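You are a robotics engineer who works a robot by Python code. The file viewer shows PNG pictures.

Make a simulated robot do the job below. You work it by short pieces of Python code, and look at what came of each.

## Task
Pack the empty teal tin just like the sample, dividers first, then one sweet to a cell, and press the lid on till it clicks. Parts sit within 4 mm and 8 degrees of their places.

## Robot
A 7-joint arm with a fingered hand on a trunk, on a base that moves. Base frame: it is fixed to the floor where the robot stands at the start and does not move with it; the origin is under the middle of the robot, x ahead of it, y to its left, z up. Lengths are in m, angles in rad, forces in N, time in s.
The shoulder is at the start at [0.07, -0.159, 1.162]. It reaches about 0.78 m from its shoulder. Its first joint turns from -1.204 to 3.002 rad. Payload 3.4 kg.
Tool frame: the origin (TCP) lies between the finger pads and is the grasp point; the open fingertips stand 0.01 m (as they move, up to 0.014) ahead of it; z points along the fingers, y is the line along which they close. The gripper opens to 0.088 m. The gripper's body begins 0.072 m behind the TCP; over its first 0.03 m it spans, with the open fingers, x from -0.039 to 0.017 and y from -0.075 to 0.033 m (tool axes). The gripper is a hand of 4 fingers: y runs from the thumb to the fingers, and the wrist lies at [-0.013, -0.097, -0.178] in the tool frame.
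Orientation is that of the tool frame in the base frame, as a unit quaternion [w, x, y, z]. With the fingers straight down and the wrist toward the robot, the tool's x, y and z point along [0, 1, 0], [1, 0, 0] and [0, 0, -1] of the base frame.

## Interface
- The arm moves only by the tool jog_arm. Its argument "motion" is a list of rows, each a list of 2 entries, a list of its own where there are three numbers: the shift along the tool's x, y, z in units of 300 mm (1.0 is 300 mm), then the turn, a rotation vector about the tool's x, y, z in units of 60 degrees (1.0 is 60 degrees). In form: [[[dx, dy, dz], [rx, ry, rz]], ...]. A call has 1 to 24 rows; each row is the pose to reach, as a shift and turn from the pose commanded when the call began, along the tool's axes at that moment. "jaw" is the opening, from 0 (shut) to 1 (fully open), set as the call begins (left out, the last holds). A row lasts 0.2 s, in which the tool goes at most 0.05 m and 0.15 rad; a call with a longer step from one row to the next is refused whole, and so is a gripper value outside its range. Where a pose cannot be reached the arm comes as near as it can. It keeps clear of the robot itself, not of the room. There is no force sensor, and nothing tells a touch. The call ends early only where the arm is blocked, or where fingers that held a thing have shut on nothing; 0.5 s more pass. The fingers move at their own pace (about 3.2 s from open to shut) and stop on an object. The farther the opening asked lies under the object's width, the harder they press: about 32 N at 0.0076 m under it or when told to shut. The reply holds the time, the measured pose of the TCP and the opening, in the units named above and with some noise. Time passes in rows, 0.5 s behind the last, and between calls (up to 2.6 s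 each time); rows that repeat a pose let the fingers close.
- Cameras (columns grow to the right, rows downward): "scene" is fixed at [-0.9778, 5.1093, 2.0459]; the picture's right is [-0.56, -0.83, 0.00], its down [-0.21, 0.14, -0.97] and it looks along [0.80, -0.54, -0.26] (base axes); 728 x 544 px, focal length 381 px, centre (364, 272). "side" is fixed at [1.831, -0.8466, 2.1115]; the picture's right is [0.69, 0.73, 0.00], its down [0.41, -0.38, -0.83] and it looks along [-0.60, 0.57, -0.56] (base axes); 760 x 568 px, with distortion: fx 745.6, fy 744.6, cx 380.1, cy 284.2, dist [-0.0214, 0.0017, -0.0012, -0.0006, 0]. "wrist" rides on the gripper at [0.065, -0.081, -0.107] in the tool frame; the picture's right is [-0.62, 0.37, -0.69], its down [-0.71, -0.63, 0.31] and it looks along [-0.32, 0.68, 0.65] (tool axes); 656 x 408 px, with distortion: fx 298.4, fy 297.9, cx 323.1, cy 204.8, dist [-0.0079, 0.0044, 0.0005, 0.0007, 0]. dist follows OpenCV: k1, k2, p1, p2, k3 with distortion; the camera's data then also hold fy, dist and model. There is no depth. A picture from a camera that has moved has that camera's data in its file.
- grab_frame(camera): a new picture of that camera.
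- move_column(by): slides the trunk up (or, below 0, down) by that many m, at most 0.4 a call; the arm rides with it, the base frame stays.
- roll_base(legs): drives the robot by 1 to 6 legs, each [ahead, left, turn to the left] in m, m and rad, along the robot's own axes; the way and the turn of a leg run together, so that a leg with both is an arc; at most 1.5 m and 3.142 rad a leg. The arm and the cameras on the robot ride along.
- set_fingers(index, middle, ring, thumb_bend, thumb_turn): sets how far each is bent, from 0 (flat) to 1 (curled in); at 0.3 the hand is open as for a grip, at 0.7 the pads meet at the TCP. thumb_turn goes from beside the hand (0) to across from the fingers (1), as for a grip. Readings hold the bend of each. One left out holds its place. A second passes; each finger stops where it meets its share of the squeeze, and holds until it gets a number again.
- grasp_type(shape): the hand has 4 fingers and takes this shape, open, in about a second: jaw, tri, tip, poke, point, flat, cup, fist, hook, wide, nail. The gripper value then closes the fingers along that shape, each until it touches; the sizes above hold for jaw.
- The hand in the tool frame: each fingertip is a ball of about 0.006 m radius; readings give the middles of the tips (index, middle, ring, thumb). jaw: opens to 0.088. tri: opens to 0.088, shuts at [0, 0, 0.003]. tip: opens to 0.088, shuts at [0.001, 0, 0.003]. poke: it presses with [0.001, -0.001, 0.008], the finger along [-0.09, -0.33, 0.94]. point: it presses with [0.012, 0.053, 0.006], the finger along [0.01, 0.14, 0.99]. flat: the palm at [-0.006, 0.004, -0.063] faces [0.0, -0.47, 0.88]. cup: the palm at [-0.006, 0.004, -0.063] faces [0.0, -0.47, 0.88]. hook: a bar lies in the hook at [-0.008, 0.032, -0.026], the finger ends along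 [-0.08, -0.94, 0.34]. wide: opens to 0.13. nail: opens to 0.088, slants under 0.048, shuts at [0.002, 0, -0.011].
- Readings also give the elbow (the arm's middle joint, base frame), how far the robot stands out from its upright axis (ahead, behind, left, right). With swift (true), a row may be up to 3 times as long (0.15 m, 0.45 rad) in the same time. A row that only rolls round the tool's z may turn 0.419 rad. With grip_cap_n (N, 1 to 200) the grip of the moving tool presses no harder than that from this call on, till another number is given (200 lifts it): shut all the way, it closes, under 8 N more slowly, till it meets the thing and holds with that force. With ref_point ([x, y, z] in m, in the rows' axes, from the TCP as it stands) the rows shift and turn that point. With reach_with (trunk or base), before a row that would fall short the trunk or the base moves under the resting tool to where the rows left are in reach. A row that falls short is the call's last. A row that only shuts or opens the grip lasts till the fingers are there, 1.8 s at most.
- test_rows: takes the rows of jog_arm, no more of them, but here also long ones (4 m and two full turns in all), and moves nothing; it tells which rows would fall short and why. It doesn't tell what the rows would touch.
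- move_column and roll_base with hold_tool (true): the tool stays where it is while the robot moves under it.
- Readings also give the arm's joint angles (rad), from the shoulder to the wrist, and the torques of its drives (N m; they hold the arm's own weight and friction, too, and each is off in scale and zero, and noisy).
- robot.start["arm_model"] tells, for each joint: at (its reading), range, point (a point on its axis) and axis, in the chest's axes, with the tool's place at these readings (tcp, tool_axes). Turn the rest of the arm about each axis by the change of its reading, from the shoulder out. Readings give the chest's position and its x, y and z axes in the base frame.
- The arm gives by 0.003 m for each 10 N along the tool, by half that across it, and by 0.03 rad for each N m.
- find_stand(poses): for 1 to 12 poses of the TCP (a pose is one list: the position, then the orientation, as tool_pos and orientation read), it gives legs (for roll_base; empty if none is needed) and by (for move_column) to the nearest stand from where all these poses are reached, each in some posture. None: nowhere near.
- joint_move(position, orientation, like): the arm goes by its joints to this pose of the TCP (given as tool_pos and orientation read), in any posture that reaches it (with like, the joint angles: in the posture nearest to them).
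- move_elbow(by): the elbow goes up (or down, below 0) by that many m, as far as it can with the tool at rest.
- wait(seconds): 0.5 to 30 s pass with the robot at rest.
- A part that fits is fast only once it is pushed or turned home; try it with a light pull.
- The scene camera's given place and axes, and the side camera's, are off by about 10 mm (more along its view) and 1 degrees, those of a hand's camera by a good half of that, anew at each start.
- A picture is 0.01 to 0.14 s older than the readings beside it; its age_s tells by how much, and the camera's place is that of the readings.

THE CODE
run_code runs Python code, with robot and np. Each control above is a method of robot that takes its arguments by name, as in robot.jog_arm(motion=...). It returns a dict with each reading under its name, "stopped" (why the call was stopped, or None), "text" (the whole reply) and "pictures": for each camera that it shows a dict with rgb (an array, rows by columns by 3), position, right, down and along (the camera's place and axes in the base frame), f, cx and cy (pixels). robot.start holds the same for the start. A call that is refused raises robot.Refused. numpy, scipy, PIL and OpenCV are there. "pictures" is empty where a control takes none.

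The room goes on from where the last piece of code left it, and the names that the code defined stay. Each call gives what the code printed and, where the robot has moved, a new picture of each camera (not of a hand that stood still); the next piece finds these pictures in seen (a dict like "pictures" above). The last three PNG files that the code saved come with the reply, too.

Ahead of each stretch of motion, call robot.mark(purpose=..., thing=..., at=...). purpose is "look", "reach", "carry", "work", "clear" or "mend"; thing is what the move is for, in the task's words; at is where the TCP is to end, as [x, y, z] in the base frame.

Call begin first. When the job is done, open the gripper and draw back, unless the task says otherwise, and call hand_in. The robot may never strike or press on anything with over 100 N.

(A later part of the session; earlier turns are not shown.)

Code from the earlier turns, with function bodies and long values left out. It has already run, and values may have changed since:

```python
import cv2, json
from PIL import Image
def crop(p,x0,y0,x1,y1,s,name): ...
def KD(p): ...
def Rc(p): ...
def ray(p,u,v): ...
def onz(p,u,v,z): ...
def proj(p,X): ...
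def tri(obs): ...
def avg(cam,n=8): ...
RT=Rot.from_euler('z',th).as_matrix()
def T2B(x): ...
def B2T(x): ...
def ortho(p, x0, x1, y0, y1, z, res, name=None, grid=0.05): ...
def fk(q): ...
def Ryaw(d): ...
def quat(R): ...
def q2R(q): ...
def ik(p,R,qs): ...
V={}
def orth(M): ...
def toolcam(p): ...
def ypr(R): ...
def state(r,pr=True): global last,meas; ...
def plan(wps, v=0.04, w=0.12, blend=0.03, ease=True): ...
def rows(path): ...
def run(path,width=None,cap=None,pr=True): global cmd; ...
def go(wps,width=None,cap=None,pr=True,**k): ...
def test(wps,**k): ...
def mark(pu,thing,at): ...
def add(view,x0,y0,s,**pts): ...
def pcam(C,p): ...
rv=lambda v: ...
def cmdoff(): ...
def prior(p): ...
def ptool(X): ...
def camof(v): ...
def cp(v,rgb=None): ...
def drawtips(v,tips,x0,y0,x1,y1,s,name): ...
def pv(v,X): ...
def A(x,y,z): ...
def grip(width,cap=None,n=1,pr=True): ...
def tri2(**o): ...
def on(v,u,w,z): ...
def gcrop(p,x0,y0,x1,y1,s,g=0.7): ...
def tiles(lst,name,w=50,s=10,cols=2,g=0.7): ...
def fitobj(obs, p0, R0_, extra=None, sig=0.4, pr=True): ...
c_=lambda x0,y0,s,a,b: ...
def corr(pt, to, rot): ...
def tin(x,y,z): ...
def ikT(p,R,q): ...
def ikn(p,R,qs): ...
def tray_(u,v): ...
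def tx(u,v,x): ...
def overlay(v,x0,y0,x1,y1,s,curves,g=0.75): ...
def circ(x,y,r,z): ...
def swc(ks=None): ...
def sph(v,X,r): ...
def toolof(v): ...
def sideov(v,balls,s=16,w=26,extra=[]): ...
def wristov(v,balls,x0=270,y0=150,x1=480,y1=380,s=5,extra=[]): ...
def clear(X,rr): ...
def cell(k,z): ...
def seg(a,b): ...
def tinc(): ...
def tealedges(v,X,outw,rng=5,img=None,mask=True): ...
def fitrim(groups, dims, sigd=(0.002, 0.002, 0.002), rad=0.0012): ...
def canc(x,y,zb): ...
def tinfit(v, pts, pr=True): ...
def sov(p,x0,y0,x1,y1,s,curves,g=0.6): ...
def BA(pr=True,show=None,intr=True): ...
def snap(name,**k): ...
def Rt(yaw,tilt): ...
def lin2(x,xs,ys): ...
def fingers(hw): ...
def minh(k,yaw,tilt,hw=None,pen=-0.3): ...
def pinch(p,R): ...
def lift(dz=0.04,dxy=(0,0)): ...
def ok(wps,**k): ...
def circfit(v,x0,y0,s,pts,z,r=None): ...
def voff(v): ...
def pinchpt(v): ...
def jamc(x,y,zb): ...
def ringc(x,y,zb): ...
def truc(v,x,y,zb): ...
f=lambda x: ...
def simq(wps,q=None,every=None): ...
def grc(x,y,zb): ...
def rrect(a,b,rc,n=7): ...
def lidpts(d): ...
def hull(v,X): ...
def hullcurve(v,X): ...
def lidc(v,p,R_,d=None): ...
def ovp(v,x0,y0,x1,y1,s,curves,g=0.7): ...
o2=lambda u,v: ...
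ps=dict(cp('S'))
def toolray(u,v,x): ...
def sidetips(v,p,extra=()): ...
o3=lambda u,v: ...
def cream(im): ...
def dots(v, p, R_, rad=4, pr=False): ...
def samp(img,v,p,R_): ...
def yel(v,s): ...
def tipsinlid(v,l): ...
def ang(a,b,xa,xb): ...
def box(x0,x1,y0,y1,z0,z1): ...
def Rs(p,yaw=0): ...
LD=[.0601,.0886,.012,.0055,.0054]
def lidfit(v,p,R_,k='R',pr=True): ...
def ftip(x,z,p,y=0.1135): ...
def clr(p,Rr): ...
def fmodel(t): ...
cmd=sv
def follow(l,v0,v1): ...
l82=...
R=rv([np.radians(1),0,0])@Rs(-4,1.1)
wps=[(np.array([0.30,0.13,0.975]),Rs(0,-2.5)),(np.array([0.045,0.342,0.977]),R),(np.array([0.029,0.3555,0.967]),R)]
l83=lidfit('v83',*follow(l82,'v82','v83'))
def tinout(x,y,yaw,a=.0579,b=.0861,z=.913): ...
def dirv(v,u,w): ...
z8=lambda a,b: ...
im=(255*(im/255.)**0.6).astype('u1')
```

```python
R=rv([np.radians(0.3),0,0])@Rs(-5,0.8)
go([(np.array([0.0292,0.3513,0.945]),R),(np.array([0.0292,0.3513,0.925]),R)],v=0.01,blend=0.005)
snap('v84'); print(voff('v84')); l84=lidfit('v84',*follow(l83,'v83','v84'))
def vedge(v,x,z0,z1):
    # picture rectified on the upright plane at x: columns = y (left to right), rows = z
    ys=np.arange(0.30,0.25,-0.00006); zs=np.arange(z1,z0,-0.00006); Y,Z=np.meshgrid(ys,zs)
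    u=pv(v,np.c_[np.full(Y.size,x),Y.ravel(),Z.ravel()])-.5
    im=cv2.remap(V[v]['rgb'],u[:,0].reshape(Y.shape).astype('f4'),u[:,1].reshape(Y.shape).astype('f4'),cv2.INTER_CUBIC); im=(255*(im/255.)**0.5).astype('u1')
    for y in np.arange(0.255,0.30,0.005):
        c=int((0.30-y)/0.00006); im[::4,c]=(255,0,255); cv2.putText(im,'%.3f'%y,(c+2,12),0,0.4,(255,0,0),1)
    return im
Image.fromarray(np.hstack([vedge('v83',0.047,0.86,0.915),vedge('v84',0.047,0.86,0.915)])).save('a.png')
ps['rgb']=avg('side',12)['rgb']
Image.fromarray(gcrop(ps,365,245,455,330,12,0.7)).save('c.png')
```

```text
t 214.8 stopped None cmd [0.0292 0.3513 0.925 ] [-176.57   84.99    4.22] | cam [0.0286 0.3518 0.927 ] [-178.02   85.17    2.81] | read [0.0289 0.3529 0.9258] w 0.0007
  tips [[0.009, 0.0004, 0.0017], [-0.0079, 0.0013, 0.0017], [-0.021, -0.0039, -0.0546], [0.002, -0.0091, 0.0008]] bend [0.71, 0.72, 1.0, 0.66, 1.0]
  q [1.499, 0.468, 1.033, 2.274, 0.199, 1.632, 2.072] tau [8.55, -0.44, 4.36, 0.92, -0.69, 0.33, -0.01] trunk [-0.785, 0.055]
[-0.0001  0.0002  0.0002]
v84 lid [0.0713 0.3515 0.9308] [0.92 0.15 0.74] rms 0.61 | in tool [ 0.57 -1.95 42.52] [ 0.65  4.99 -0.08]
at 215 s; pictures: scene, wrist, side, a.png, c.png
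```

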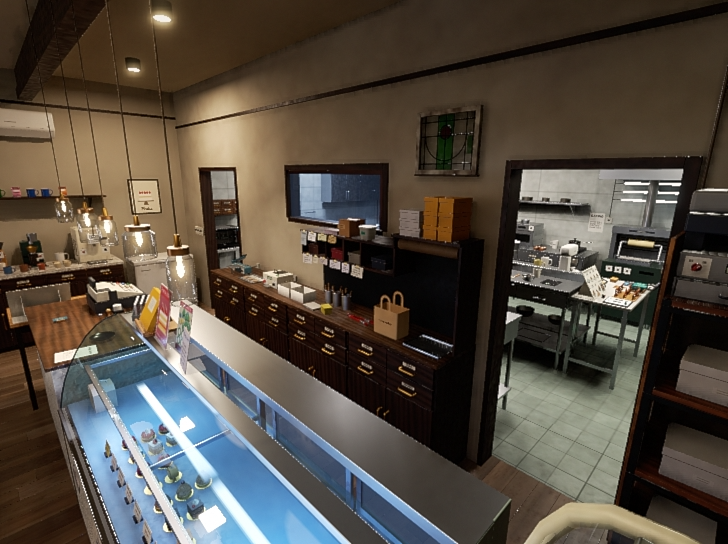

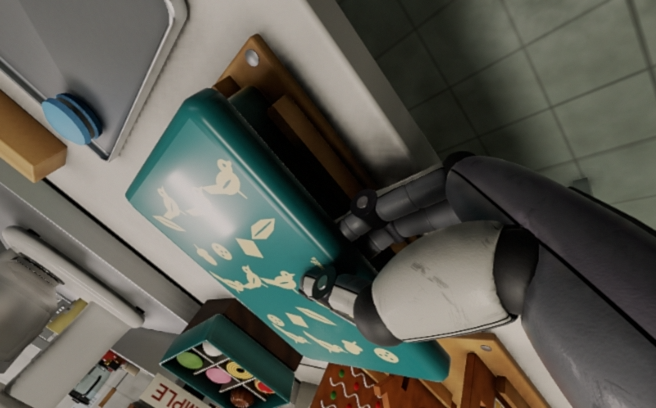

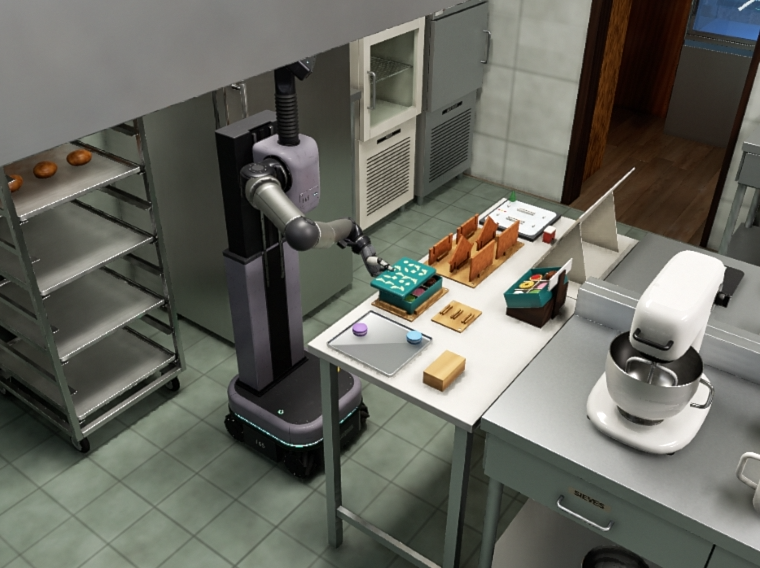

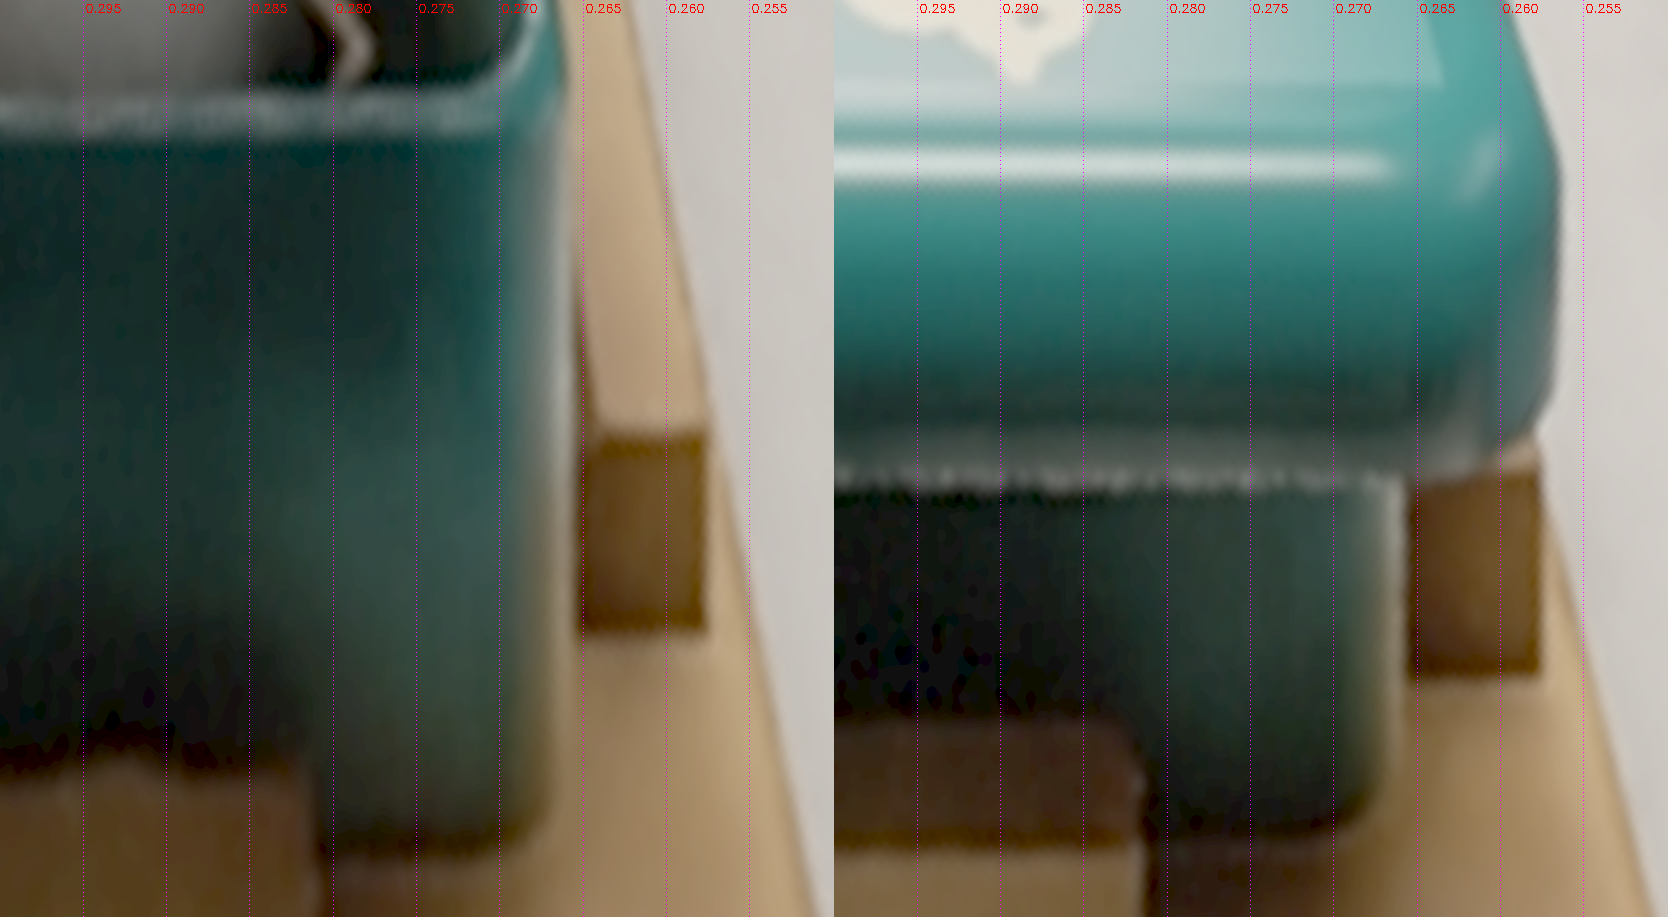

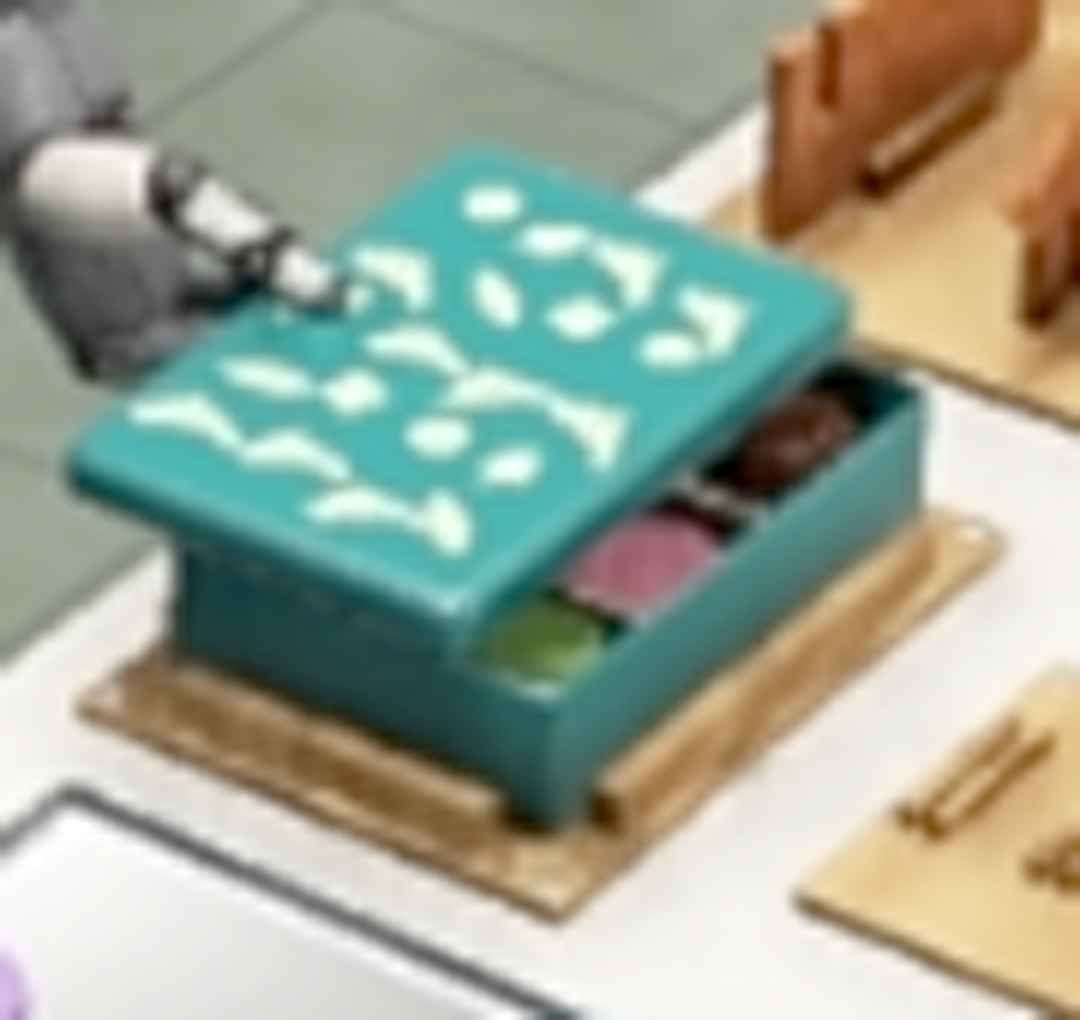

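```python
p0=cmd[0].copy(); R2=rv([np.radians(0.6),0,0])@Rs(-6.5,0.8); R3=rv([np.radians(-0.3),0,0])@Rs(-7,0.8)
pth=[(p0+[0,-0.001,-0.003],R),(p0+[0,-0.0012,-0.007],R2),(p0+[0,-0.0012,-0.0105],R2),(p0+[0,-0.001,-0.013],R2),(p0+[0,0,-0.0135],R2),(p0+[0,0.001,-0.014],R3),(p0+[0,0.0018,-0.015],R3),(p0+[0,0.002,-0.016],R3)]
run(pth)
V_=snap('v85'); V_['contact']=True; print(voff('v85'))
g=follow(l84,'v84','v85'); D=rv([0,np.radians(-3),0]); t=toolof('v85')[0]; l85=lidfit('v85',t+D@(g[0]-t),D@g[1])
Image.fromarray(np.hstack([vedge('v84',0.047,0.86,0.915),vedge('v85',0.047,0.86,0.915)])).save('a.png')
ps['rgb']=avg('side',12)['rgb']
Image.fromarray(gcrop(ps,365,245,455,330,12,0.6)).save('c.png')
```

```text
t 216.9 stopped None cmd [0.0292 0.3533 0.909 ] [177.54  83.    -1.64] | cam [0.0284 0.3542 0.9117] [178.52  82.81  -0.56] | read [0.0288 0.3547 0.909 ] w 0.0004
  tips [[0.0078, 0.0021, 0.0019], [-0.0079, 0.0013, 0.0017], [-0.021, -0.0039, -0.0546], [0.0009, -0.0079, 0.0022]] bend [0.71, 0.72, 1.0, 0.66, 1.0]
  q [1.456, 0.433, 0.988, 2.227, 0.117, 1.649, 2.101] tau [7.95, -0.28, 4.1, 1.03, -0.14, 0.11, 0.03] trunk [-0.785, 0.055]
[-0.0006  0.0012  0.0014]
v85 lid [0.0702 0.3531 0.9201] [ 0.08 -6.09 -0.41] rms 0.49 | in tool [ 2.05 -4.51 42.51] [ 0.14  1.01 -1.31]
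at 217 s; pictures: scene, wrist, side, a.png, c.png
```

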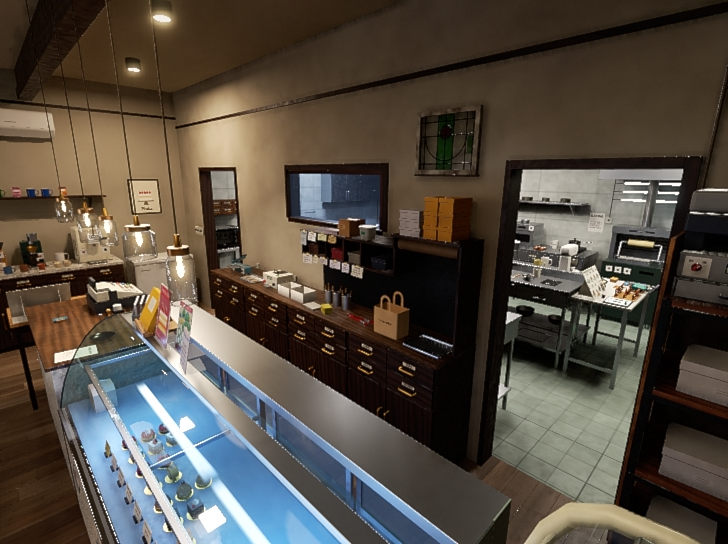

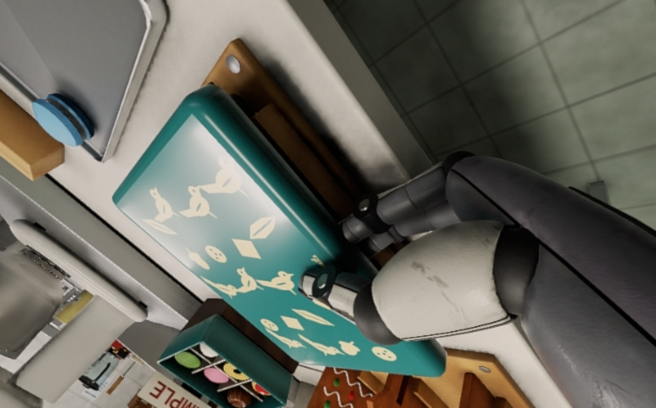

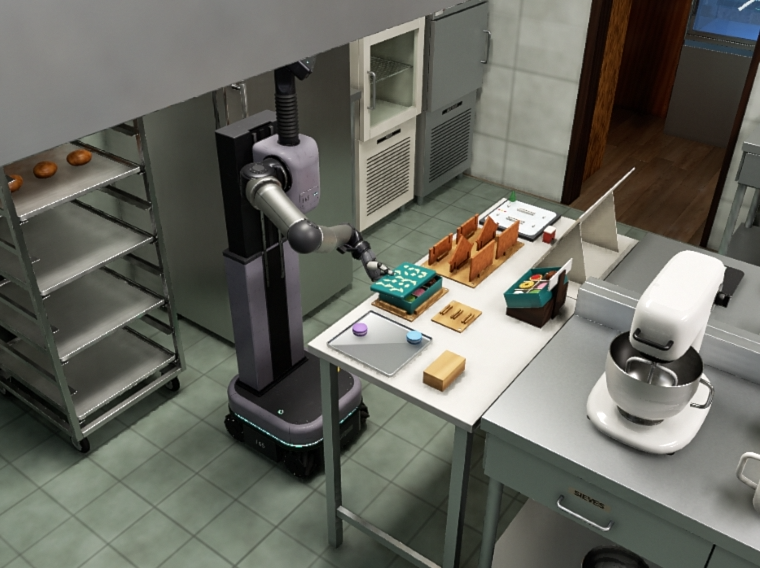

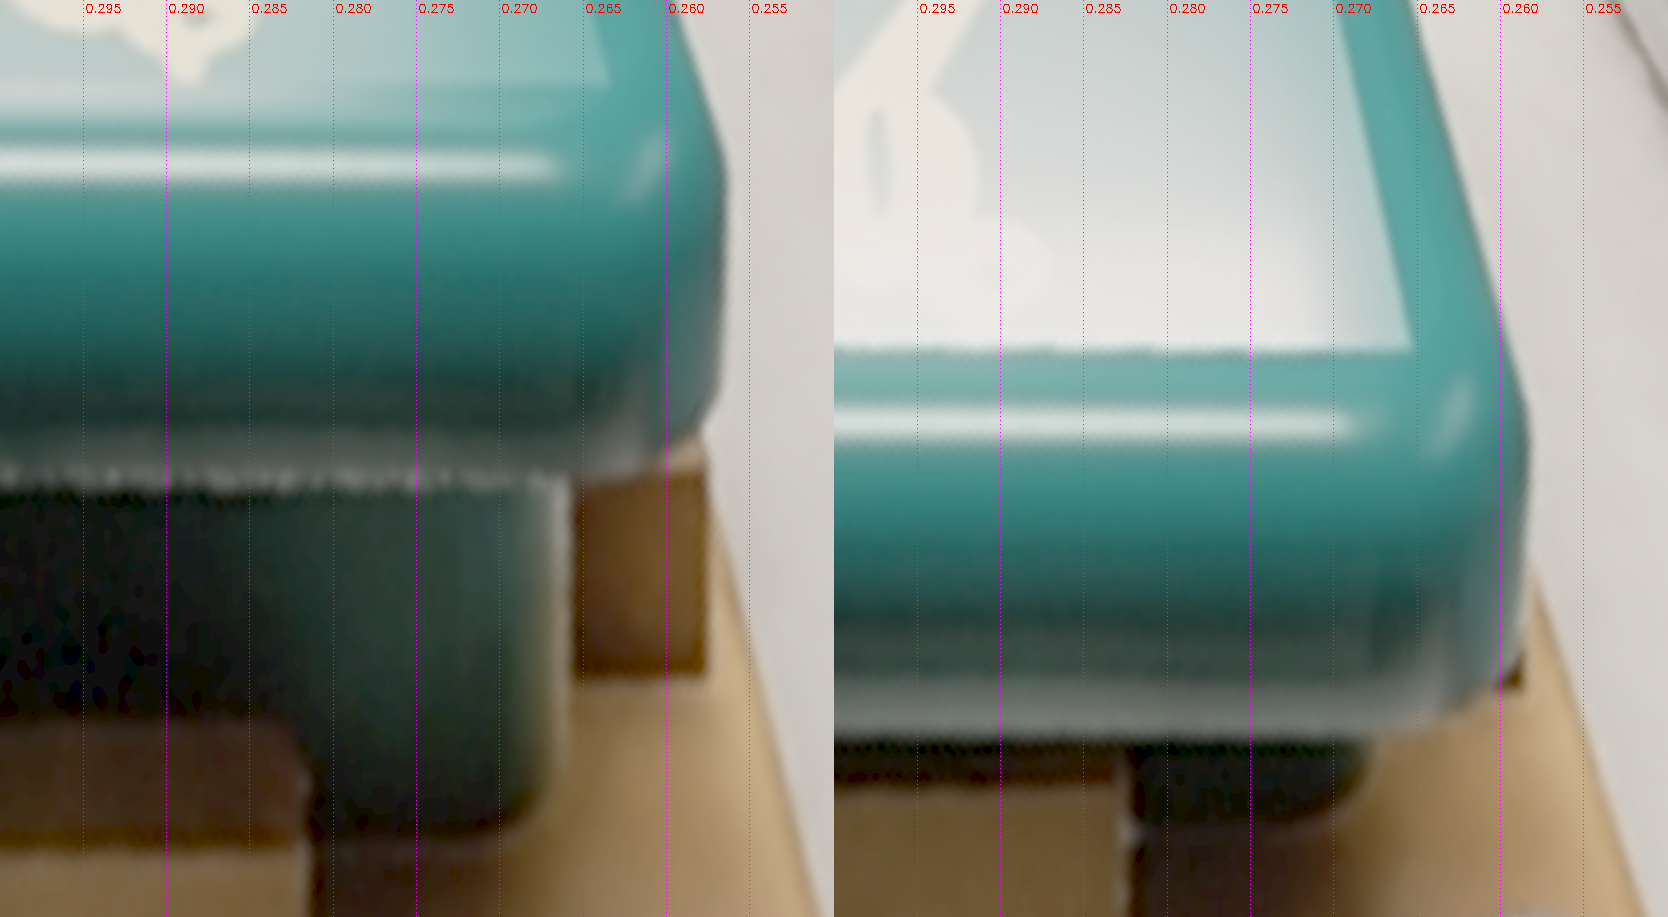

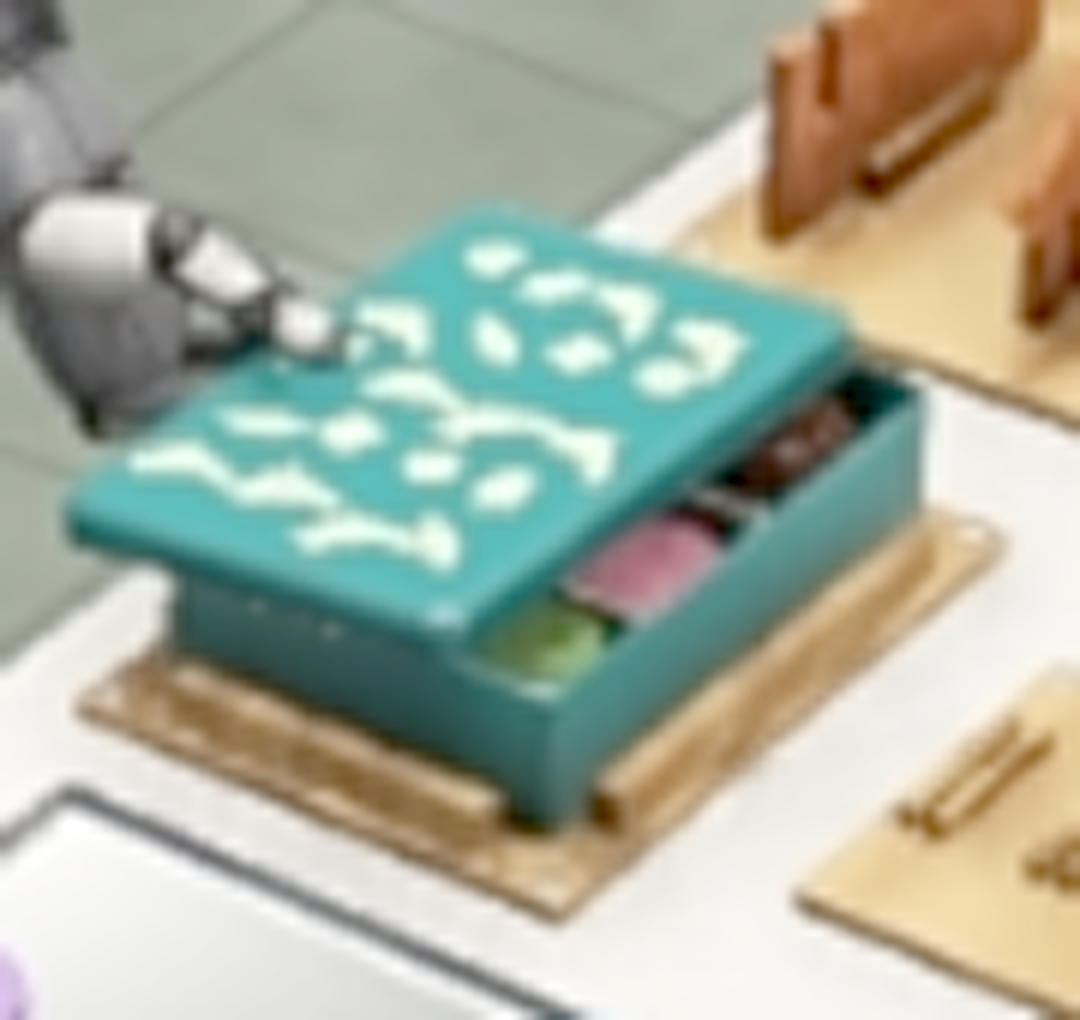

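```python
FT=np.array([0,0.0185,0.003]); off=np.array([-0.0004,0.0008,0.0008])
def ftip(x,z,p,y=0.3532): Rr=Rs(p,0.8); return (np.array([x,y,z])-Rr@FT-off,Rr)
a_=ftip(0.0255,0.8915,12)
mark('clear','lid',ftip(0.0,0.908,12)[0])
p0=cmd[0].copy()
pth=[(p0,cmd[1]),(p0+[-0.0003,-0.0003,0],Rs(-6,0.8))]+[(p0+(a_[0]-p0)*s,Rs(-7+19*s,0.8)) for s in (0.25,0.5,0.8,1)]
pth+=[ftip(x,z,12) for x,z in [(0.019,0.8915),(0.010,0.8915),(0.002,0.8925),(-0.002,0.899),(-0.0015,0.906),(0.0,0.908)]]
t_=robot.test_rows(motion=rows(pth))['text']; assert t_.startswith('every'),t_
run(pth,width=0.026)
snap('v86'); print(voff('v86')); l86=lidfit('v86',*l85); tipsinlid('v86',l86)
ps['rgb']=avg('side',12)['rgb']
Image.fromarray(gcrop(ps,355,245,455,330,11,0.6)).save('c.png')
```

```text
t 220.8 stopped None cmd [0.0013 0.3524 0.9259] [   0.    78.  -179.2] | cam [0.0017 0.3523 0.9292] [   0.36   77.96 -178.74] | read [0.0009 0.3529 0.9274] w 0.0263
  tips [[0.0069, 0.0182, 0.0029], [-0.0071, 0.0191, 0.0038], [-0.0211, -0.0067, -0.0466], [0.0007, -0.0196, 0.0032]] bend [0.58, 0.58, 0.95, 0.57, 1.0]
  q [1.553, 0.527, 1.182, 2.356, 0.593, 1.557, 1.967] tau [9.29, -0.3, 4.89, 0.47, -0.29, 0.23, -0.03] trunk [-0.785, 0.055]
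[ 0.0001 -0.0002  0.0007]
v86 lid [0.0705 0.3521 0.9196] [-0.01 -6.38 -0.26] rms 0.43 | in tool [ 1.2  -7.46 69.07] [  0.1  -18.36  -1.14]
[[ -70.8   -7.1   -3.5]
 [ -70.5    6.9   -4.6]
 [-110.4   20.1   35.8]
 [ -58.7   -0.7   32.3]]
at 221 s; pictures: scene, wrist, side, c.png
```

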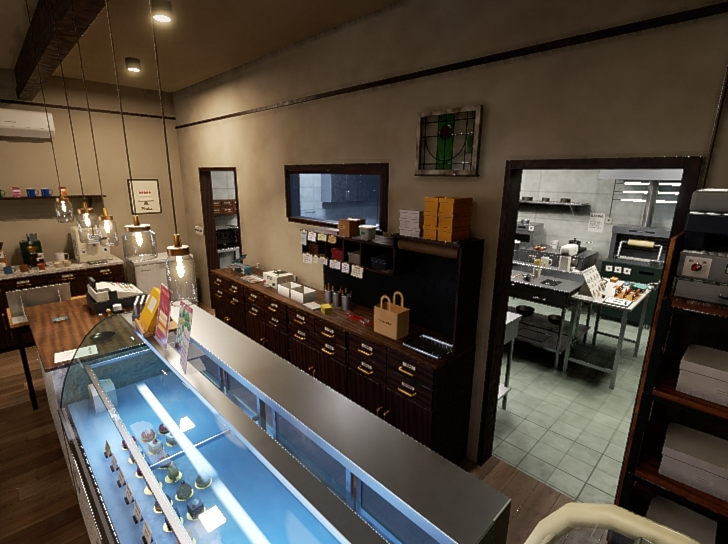

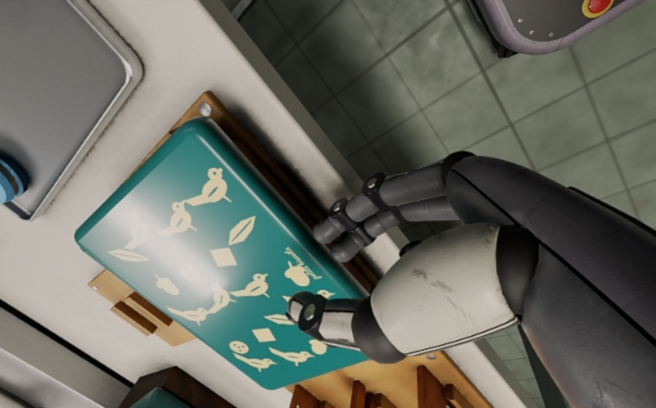

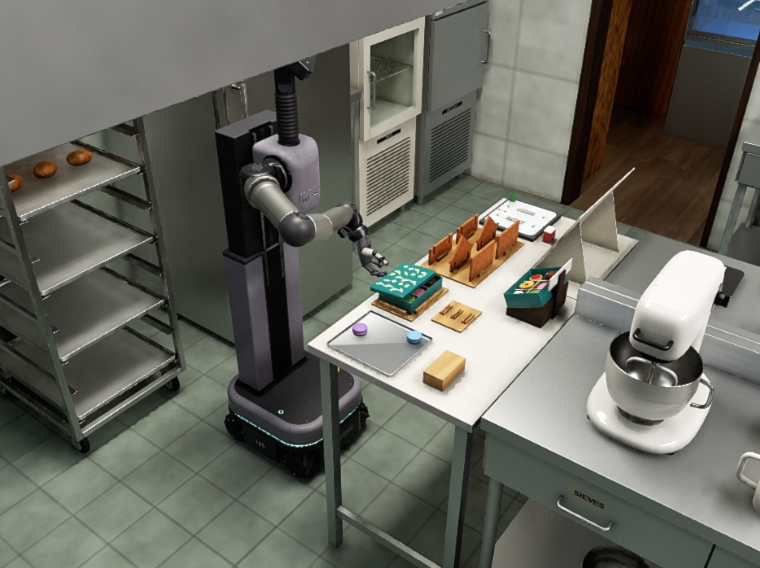

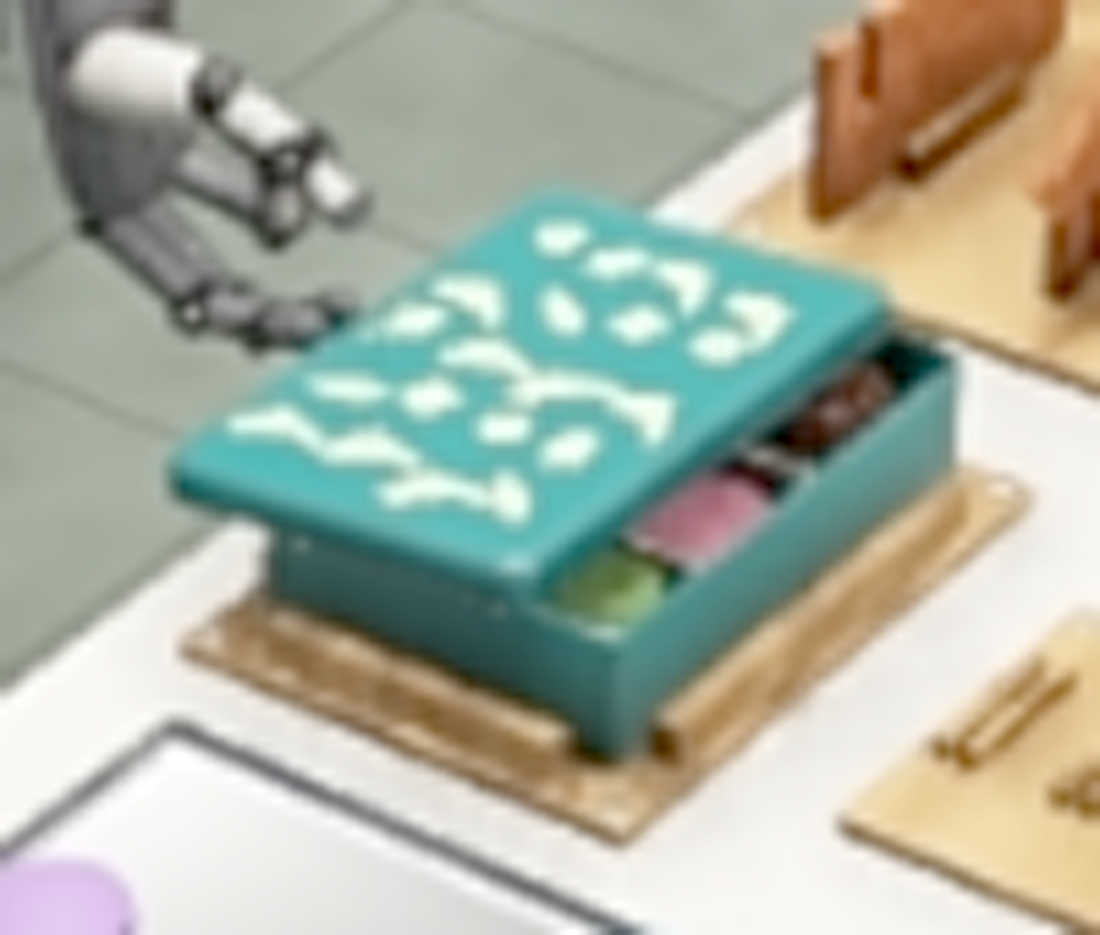

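```python
p0=cmd[0].copy(); R=cmd[1]
mark('work','lid',p0+[0.0345,0,0])
go([(p0+[0.004,-0.0015,-0.0005],R),(p0+[0.0345,-0.001,0.0005],R)],v=0.004,blend=0.002)
snap('v87'); print(voff('v87'))
for tl in (0,-4.5): l=lidfit('v87',np.array([0.0995,0.353,0.916-tl*0.001]),rv([0,np.radians(tl),0.01]))
l87=l; tipsinlid('v87',l87)
ps['rgb']=avg('side',12)['rgb']
Image.fromarray(gcrop(ps,355,245,455,330,11,0.6)).save('c.png')
Image.fromarray(vedge('v87',0.047,0.865,0.925)).save('a.png')
```

```text
t 223.1 stopped None cmd [0.0358 0.3514 0.9264] [   0.    78.  -179.2] | cam [0.0335 0.354  0.9296] [   0.1    77.88 -178.9 ] | read [0.0327 0.3537 0.9265] w 0.0268
  tips [[0.0069, 0.0182, 0.0029], [-0.0073, 0.019, 0.003], [-0.0211, -0.0067, -0.0466], [0.0007, -0.0196, 0.0032]] bend [0.58, 0.58, 0.95, 0.57, 1.0]
  q [1.573, 0.541, 1.192, 2.26, 0.618, 1.466, 1.892] tau [10.5, 0.78, 5.67, -0.99, -0.86, 0.34, -0.05] trunk [-0.785, 0.055]
[-0.0012  0.0009  0.0004]
v87 lid [0.1018 0.3523 0.9176] [-0.08  0.17  0.32] rms 0.4 | in tool [ 1.03 -5.14 67.68] [ -0.01 -11.92  -0.55]
v87 lid [0.1018 0.3523 0.9176] [-0.08  0.17  0.32] rms 0.4 | in tool [ 1.03 -5.14 67.68] [ -0.01 -11.92  -0.55]
[[ -68.1   -6.5   -9.5]
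 [ -68.4    7.7  -10.3]
 [-111.7   21.    25.1]
 [ -60.1   -0.3   27.5]]
at 223 s; pictures: scene, wrist, side, c.png, a.png
```

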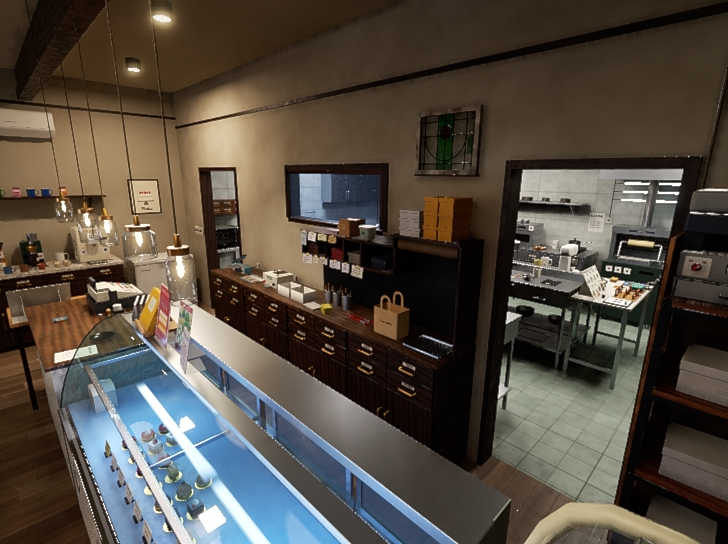

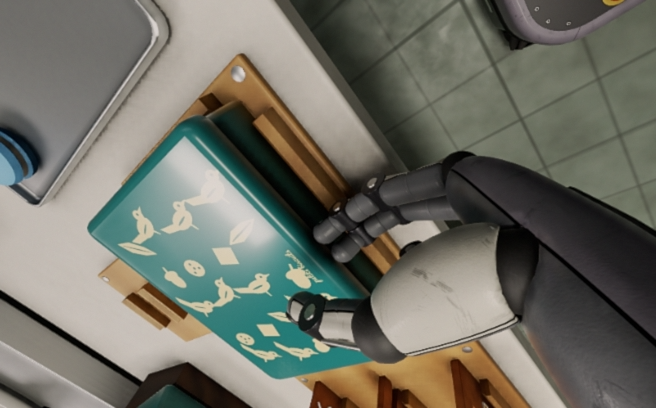

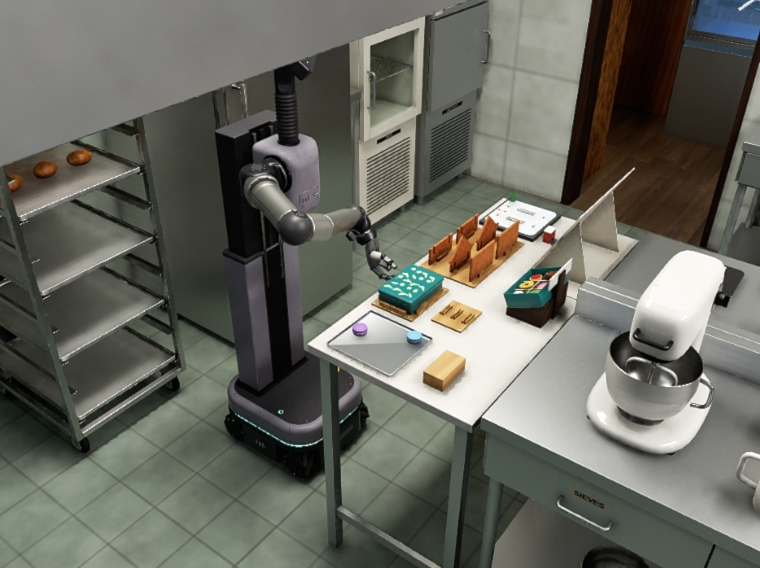

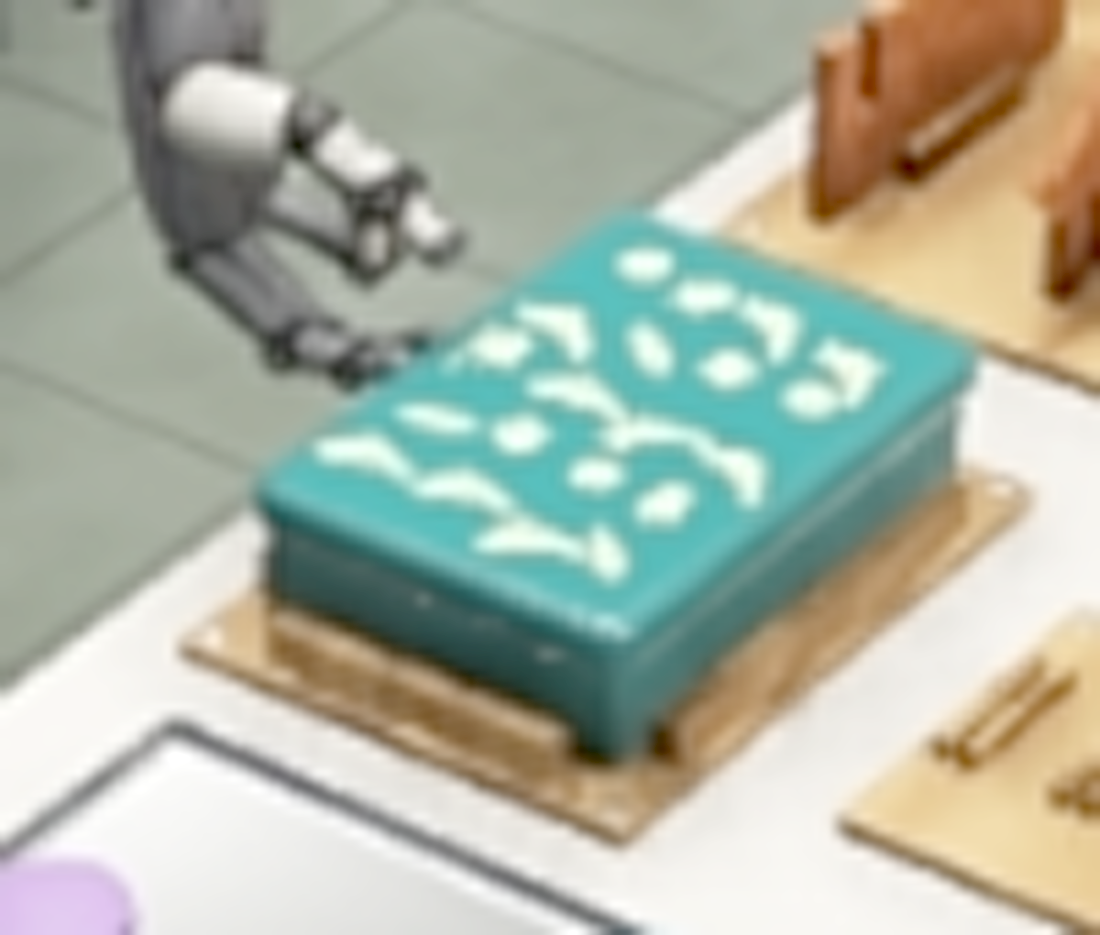

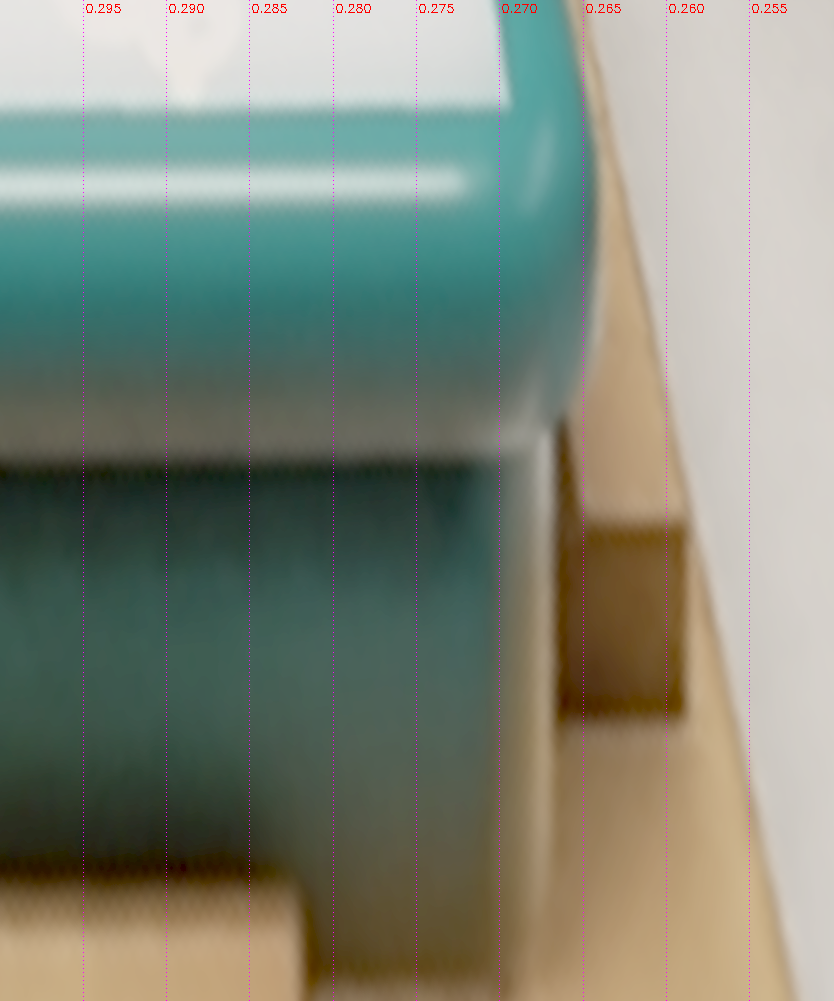

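```python
import inspect
sd=avg('side',8)
Image.fromarray(sd['rgb']).save('a.png')
Image.fromarray(gcrop(sd,345,235,465,335,8,0.7)).save('b.png')
Image.fromarray(gcrop(V['v87'],0,0,656,408,2,0.6)).save('c.png')
print(FT,off,LD)
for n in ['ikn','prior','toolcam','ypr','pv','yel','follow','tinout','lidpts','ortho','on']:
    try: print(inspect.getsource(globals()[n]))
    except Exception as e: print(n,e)
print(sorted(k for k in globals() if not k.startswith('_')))
```

```text
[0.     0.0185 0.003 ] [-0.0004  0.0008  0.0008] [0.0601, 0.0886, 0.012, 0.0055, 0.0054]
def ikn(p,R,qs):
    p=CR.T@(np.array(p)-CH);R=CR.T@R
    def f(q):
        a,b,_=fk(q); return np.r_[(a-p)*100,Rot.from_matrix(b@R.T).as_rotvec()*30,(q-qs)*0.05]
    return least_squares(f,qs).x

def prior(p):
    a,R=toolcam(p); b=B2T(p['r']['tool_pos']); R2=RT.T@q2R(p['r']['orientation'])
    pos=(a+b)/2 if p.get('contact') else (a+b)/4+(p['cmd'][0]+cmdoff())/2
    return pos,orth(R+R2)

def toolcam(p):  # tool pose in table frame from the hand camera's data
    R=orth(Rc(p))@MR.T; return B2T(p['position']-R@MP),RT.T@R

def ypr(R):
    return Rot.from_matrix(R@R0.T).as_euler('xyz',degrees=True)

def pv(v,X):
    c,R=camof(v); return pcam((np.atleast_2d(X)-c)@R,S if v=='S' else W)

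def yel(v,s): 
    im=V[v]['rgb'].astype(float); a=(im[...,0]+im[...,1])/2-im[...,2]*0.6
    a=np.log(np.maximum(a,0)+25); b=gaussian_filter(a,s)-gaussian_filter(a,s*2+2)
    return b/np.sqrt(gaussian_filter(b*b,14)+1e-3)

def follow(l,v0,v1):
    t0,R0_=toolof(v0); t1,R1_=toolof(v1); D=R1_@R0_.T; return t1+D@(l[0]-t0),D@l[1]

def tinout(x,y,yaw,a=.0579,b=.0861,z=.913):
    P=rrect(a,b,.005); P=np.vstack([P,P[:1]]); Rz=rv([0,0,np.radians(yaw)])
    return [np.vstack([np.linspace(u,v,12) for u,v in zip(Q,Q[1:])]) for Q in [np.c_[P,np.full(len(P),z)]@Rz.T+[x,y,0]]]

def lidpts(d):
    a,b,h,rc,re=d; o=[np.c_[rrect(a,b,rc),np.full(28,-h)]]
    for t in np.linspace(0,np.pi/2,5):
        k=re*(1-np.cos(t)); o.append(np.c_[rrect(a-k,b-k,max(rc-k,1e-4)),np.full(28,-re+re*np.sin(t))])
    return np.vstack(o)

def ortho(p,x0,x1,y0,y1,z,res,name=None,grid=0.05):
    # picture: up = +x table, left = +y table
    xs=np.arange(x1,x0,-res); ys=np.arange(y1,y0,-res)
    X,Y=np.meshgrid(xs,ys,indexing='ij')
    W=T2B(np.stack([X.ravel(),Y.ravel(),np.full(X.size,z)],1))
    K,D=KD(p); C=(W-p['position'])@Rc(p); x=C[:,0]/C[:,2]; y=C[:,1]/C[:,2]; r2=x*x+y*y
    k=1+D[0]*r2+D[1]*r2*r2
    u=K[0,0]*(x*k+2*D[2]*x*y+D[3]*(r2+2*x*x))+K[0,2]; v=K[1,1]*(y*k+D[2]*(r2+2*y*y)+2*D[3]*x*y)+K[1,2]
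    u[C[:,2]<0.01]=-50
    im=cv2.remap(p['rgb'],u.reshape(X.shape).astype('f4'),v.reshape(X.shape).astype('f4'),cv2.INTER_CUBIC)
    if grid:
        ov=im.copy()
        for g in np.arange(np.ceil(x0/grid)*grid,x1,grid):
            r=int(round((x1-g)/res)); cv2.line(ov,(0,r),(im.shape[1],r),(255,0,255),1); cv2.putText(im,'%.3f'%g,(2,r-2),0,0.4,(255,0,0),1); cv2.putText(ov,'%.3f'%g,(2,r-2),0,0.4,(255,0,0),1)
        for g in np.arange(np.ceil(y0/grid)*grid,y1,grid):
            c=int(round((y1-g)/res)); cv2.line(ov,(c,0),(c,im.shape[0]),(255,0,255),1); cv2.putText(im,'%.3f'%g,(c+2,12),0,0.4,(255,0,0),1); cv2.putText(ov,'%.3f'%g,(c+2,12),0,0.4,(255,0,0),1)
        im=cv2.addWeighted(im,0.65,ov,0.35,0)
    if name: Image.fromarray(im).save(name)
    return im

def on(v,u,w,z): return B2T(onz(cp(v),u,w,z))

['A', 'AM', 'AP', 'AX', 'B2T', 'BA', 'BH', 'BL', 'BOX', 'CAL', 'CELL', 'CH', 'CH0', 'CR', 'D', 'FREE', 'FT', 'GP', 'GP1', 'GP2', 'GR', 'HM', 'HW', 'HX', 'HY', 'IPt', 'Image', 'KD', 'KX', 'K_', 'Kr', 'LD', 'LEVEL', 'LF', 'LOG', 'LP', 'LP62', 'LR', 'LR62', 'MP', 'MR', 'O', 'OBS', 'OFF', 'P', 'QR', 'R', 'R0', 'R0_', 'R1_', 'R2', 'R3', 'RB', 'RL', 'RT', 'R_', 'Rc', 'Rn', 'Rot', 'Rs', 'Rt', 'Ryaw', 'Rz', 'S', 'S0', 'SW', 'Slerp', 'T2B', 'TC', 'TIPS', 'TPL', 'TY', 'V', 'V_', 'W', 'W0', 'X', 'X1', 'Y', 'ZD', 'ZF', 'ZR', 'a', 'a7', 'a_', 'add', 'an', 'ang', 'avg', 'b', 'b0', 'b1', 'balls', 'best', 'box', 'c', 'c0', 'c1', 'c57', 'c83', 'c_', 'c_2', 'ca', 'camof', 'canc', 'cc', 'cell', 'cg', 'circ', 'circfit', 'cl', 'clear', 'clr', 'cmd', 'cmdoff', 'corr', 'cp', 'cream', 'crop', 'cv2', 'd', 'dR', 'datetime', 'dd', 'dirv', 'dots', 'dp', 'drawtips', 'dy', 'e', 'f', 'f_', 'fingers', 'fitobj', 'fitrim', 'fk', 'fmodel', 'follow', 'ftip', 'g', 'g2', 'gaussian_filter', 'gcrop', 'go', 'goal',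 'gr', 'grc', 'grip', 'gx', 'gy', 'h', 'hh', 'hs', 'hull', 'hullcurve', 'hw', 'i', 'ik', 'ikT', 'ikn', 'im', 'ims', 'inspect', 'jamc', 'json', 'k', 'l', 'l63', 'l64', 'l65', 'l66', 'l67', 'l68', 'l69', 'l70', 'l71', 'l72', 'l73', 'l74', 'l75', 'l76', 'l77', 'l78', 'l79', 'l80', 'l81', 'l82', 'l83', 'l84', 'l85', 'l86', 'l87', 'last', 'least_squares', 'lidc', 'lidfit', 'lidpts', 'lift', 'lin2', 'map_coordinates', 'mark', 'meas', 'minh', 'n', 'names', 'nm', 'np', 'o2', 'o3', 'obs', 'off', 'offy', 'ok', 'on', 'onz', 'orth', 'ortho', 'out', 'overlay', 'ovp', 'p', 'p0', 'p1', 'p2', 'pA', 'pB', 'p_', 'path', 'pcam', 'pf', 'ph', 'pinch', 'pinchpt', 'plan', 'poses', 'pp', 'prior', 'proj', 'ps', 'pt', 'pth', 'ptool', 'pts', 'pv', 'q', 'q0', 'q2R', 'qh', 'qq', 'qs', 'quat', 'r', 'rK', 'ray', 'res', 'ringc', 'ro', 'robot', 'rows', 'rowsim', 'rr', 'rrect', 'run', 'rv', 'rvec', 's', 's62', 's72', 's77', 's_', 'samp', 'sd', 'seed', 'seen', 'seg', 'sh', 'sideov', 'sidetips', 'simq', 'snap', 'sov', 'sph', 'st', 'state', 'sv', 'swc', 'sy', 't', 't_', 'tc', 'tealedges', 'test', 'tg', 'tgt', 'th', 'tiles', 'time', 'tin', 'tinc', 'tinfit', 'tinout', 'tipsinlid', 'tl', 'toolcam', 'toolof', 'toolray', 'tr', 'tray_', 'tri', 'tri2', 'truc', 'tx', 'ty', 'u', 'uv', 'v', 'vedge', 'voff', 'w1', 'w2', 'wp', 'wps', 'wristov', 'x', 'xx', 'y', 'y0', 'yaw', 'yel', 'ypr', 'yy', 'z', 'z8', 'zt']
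at 223 s; pictures: a.png, b.png, c.png
```

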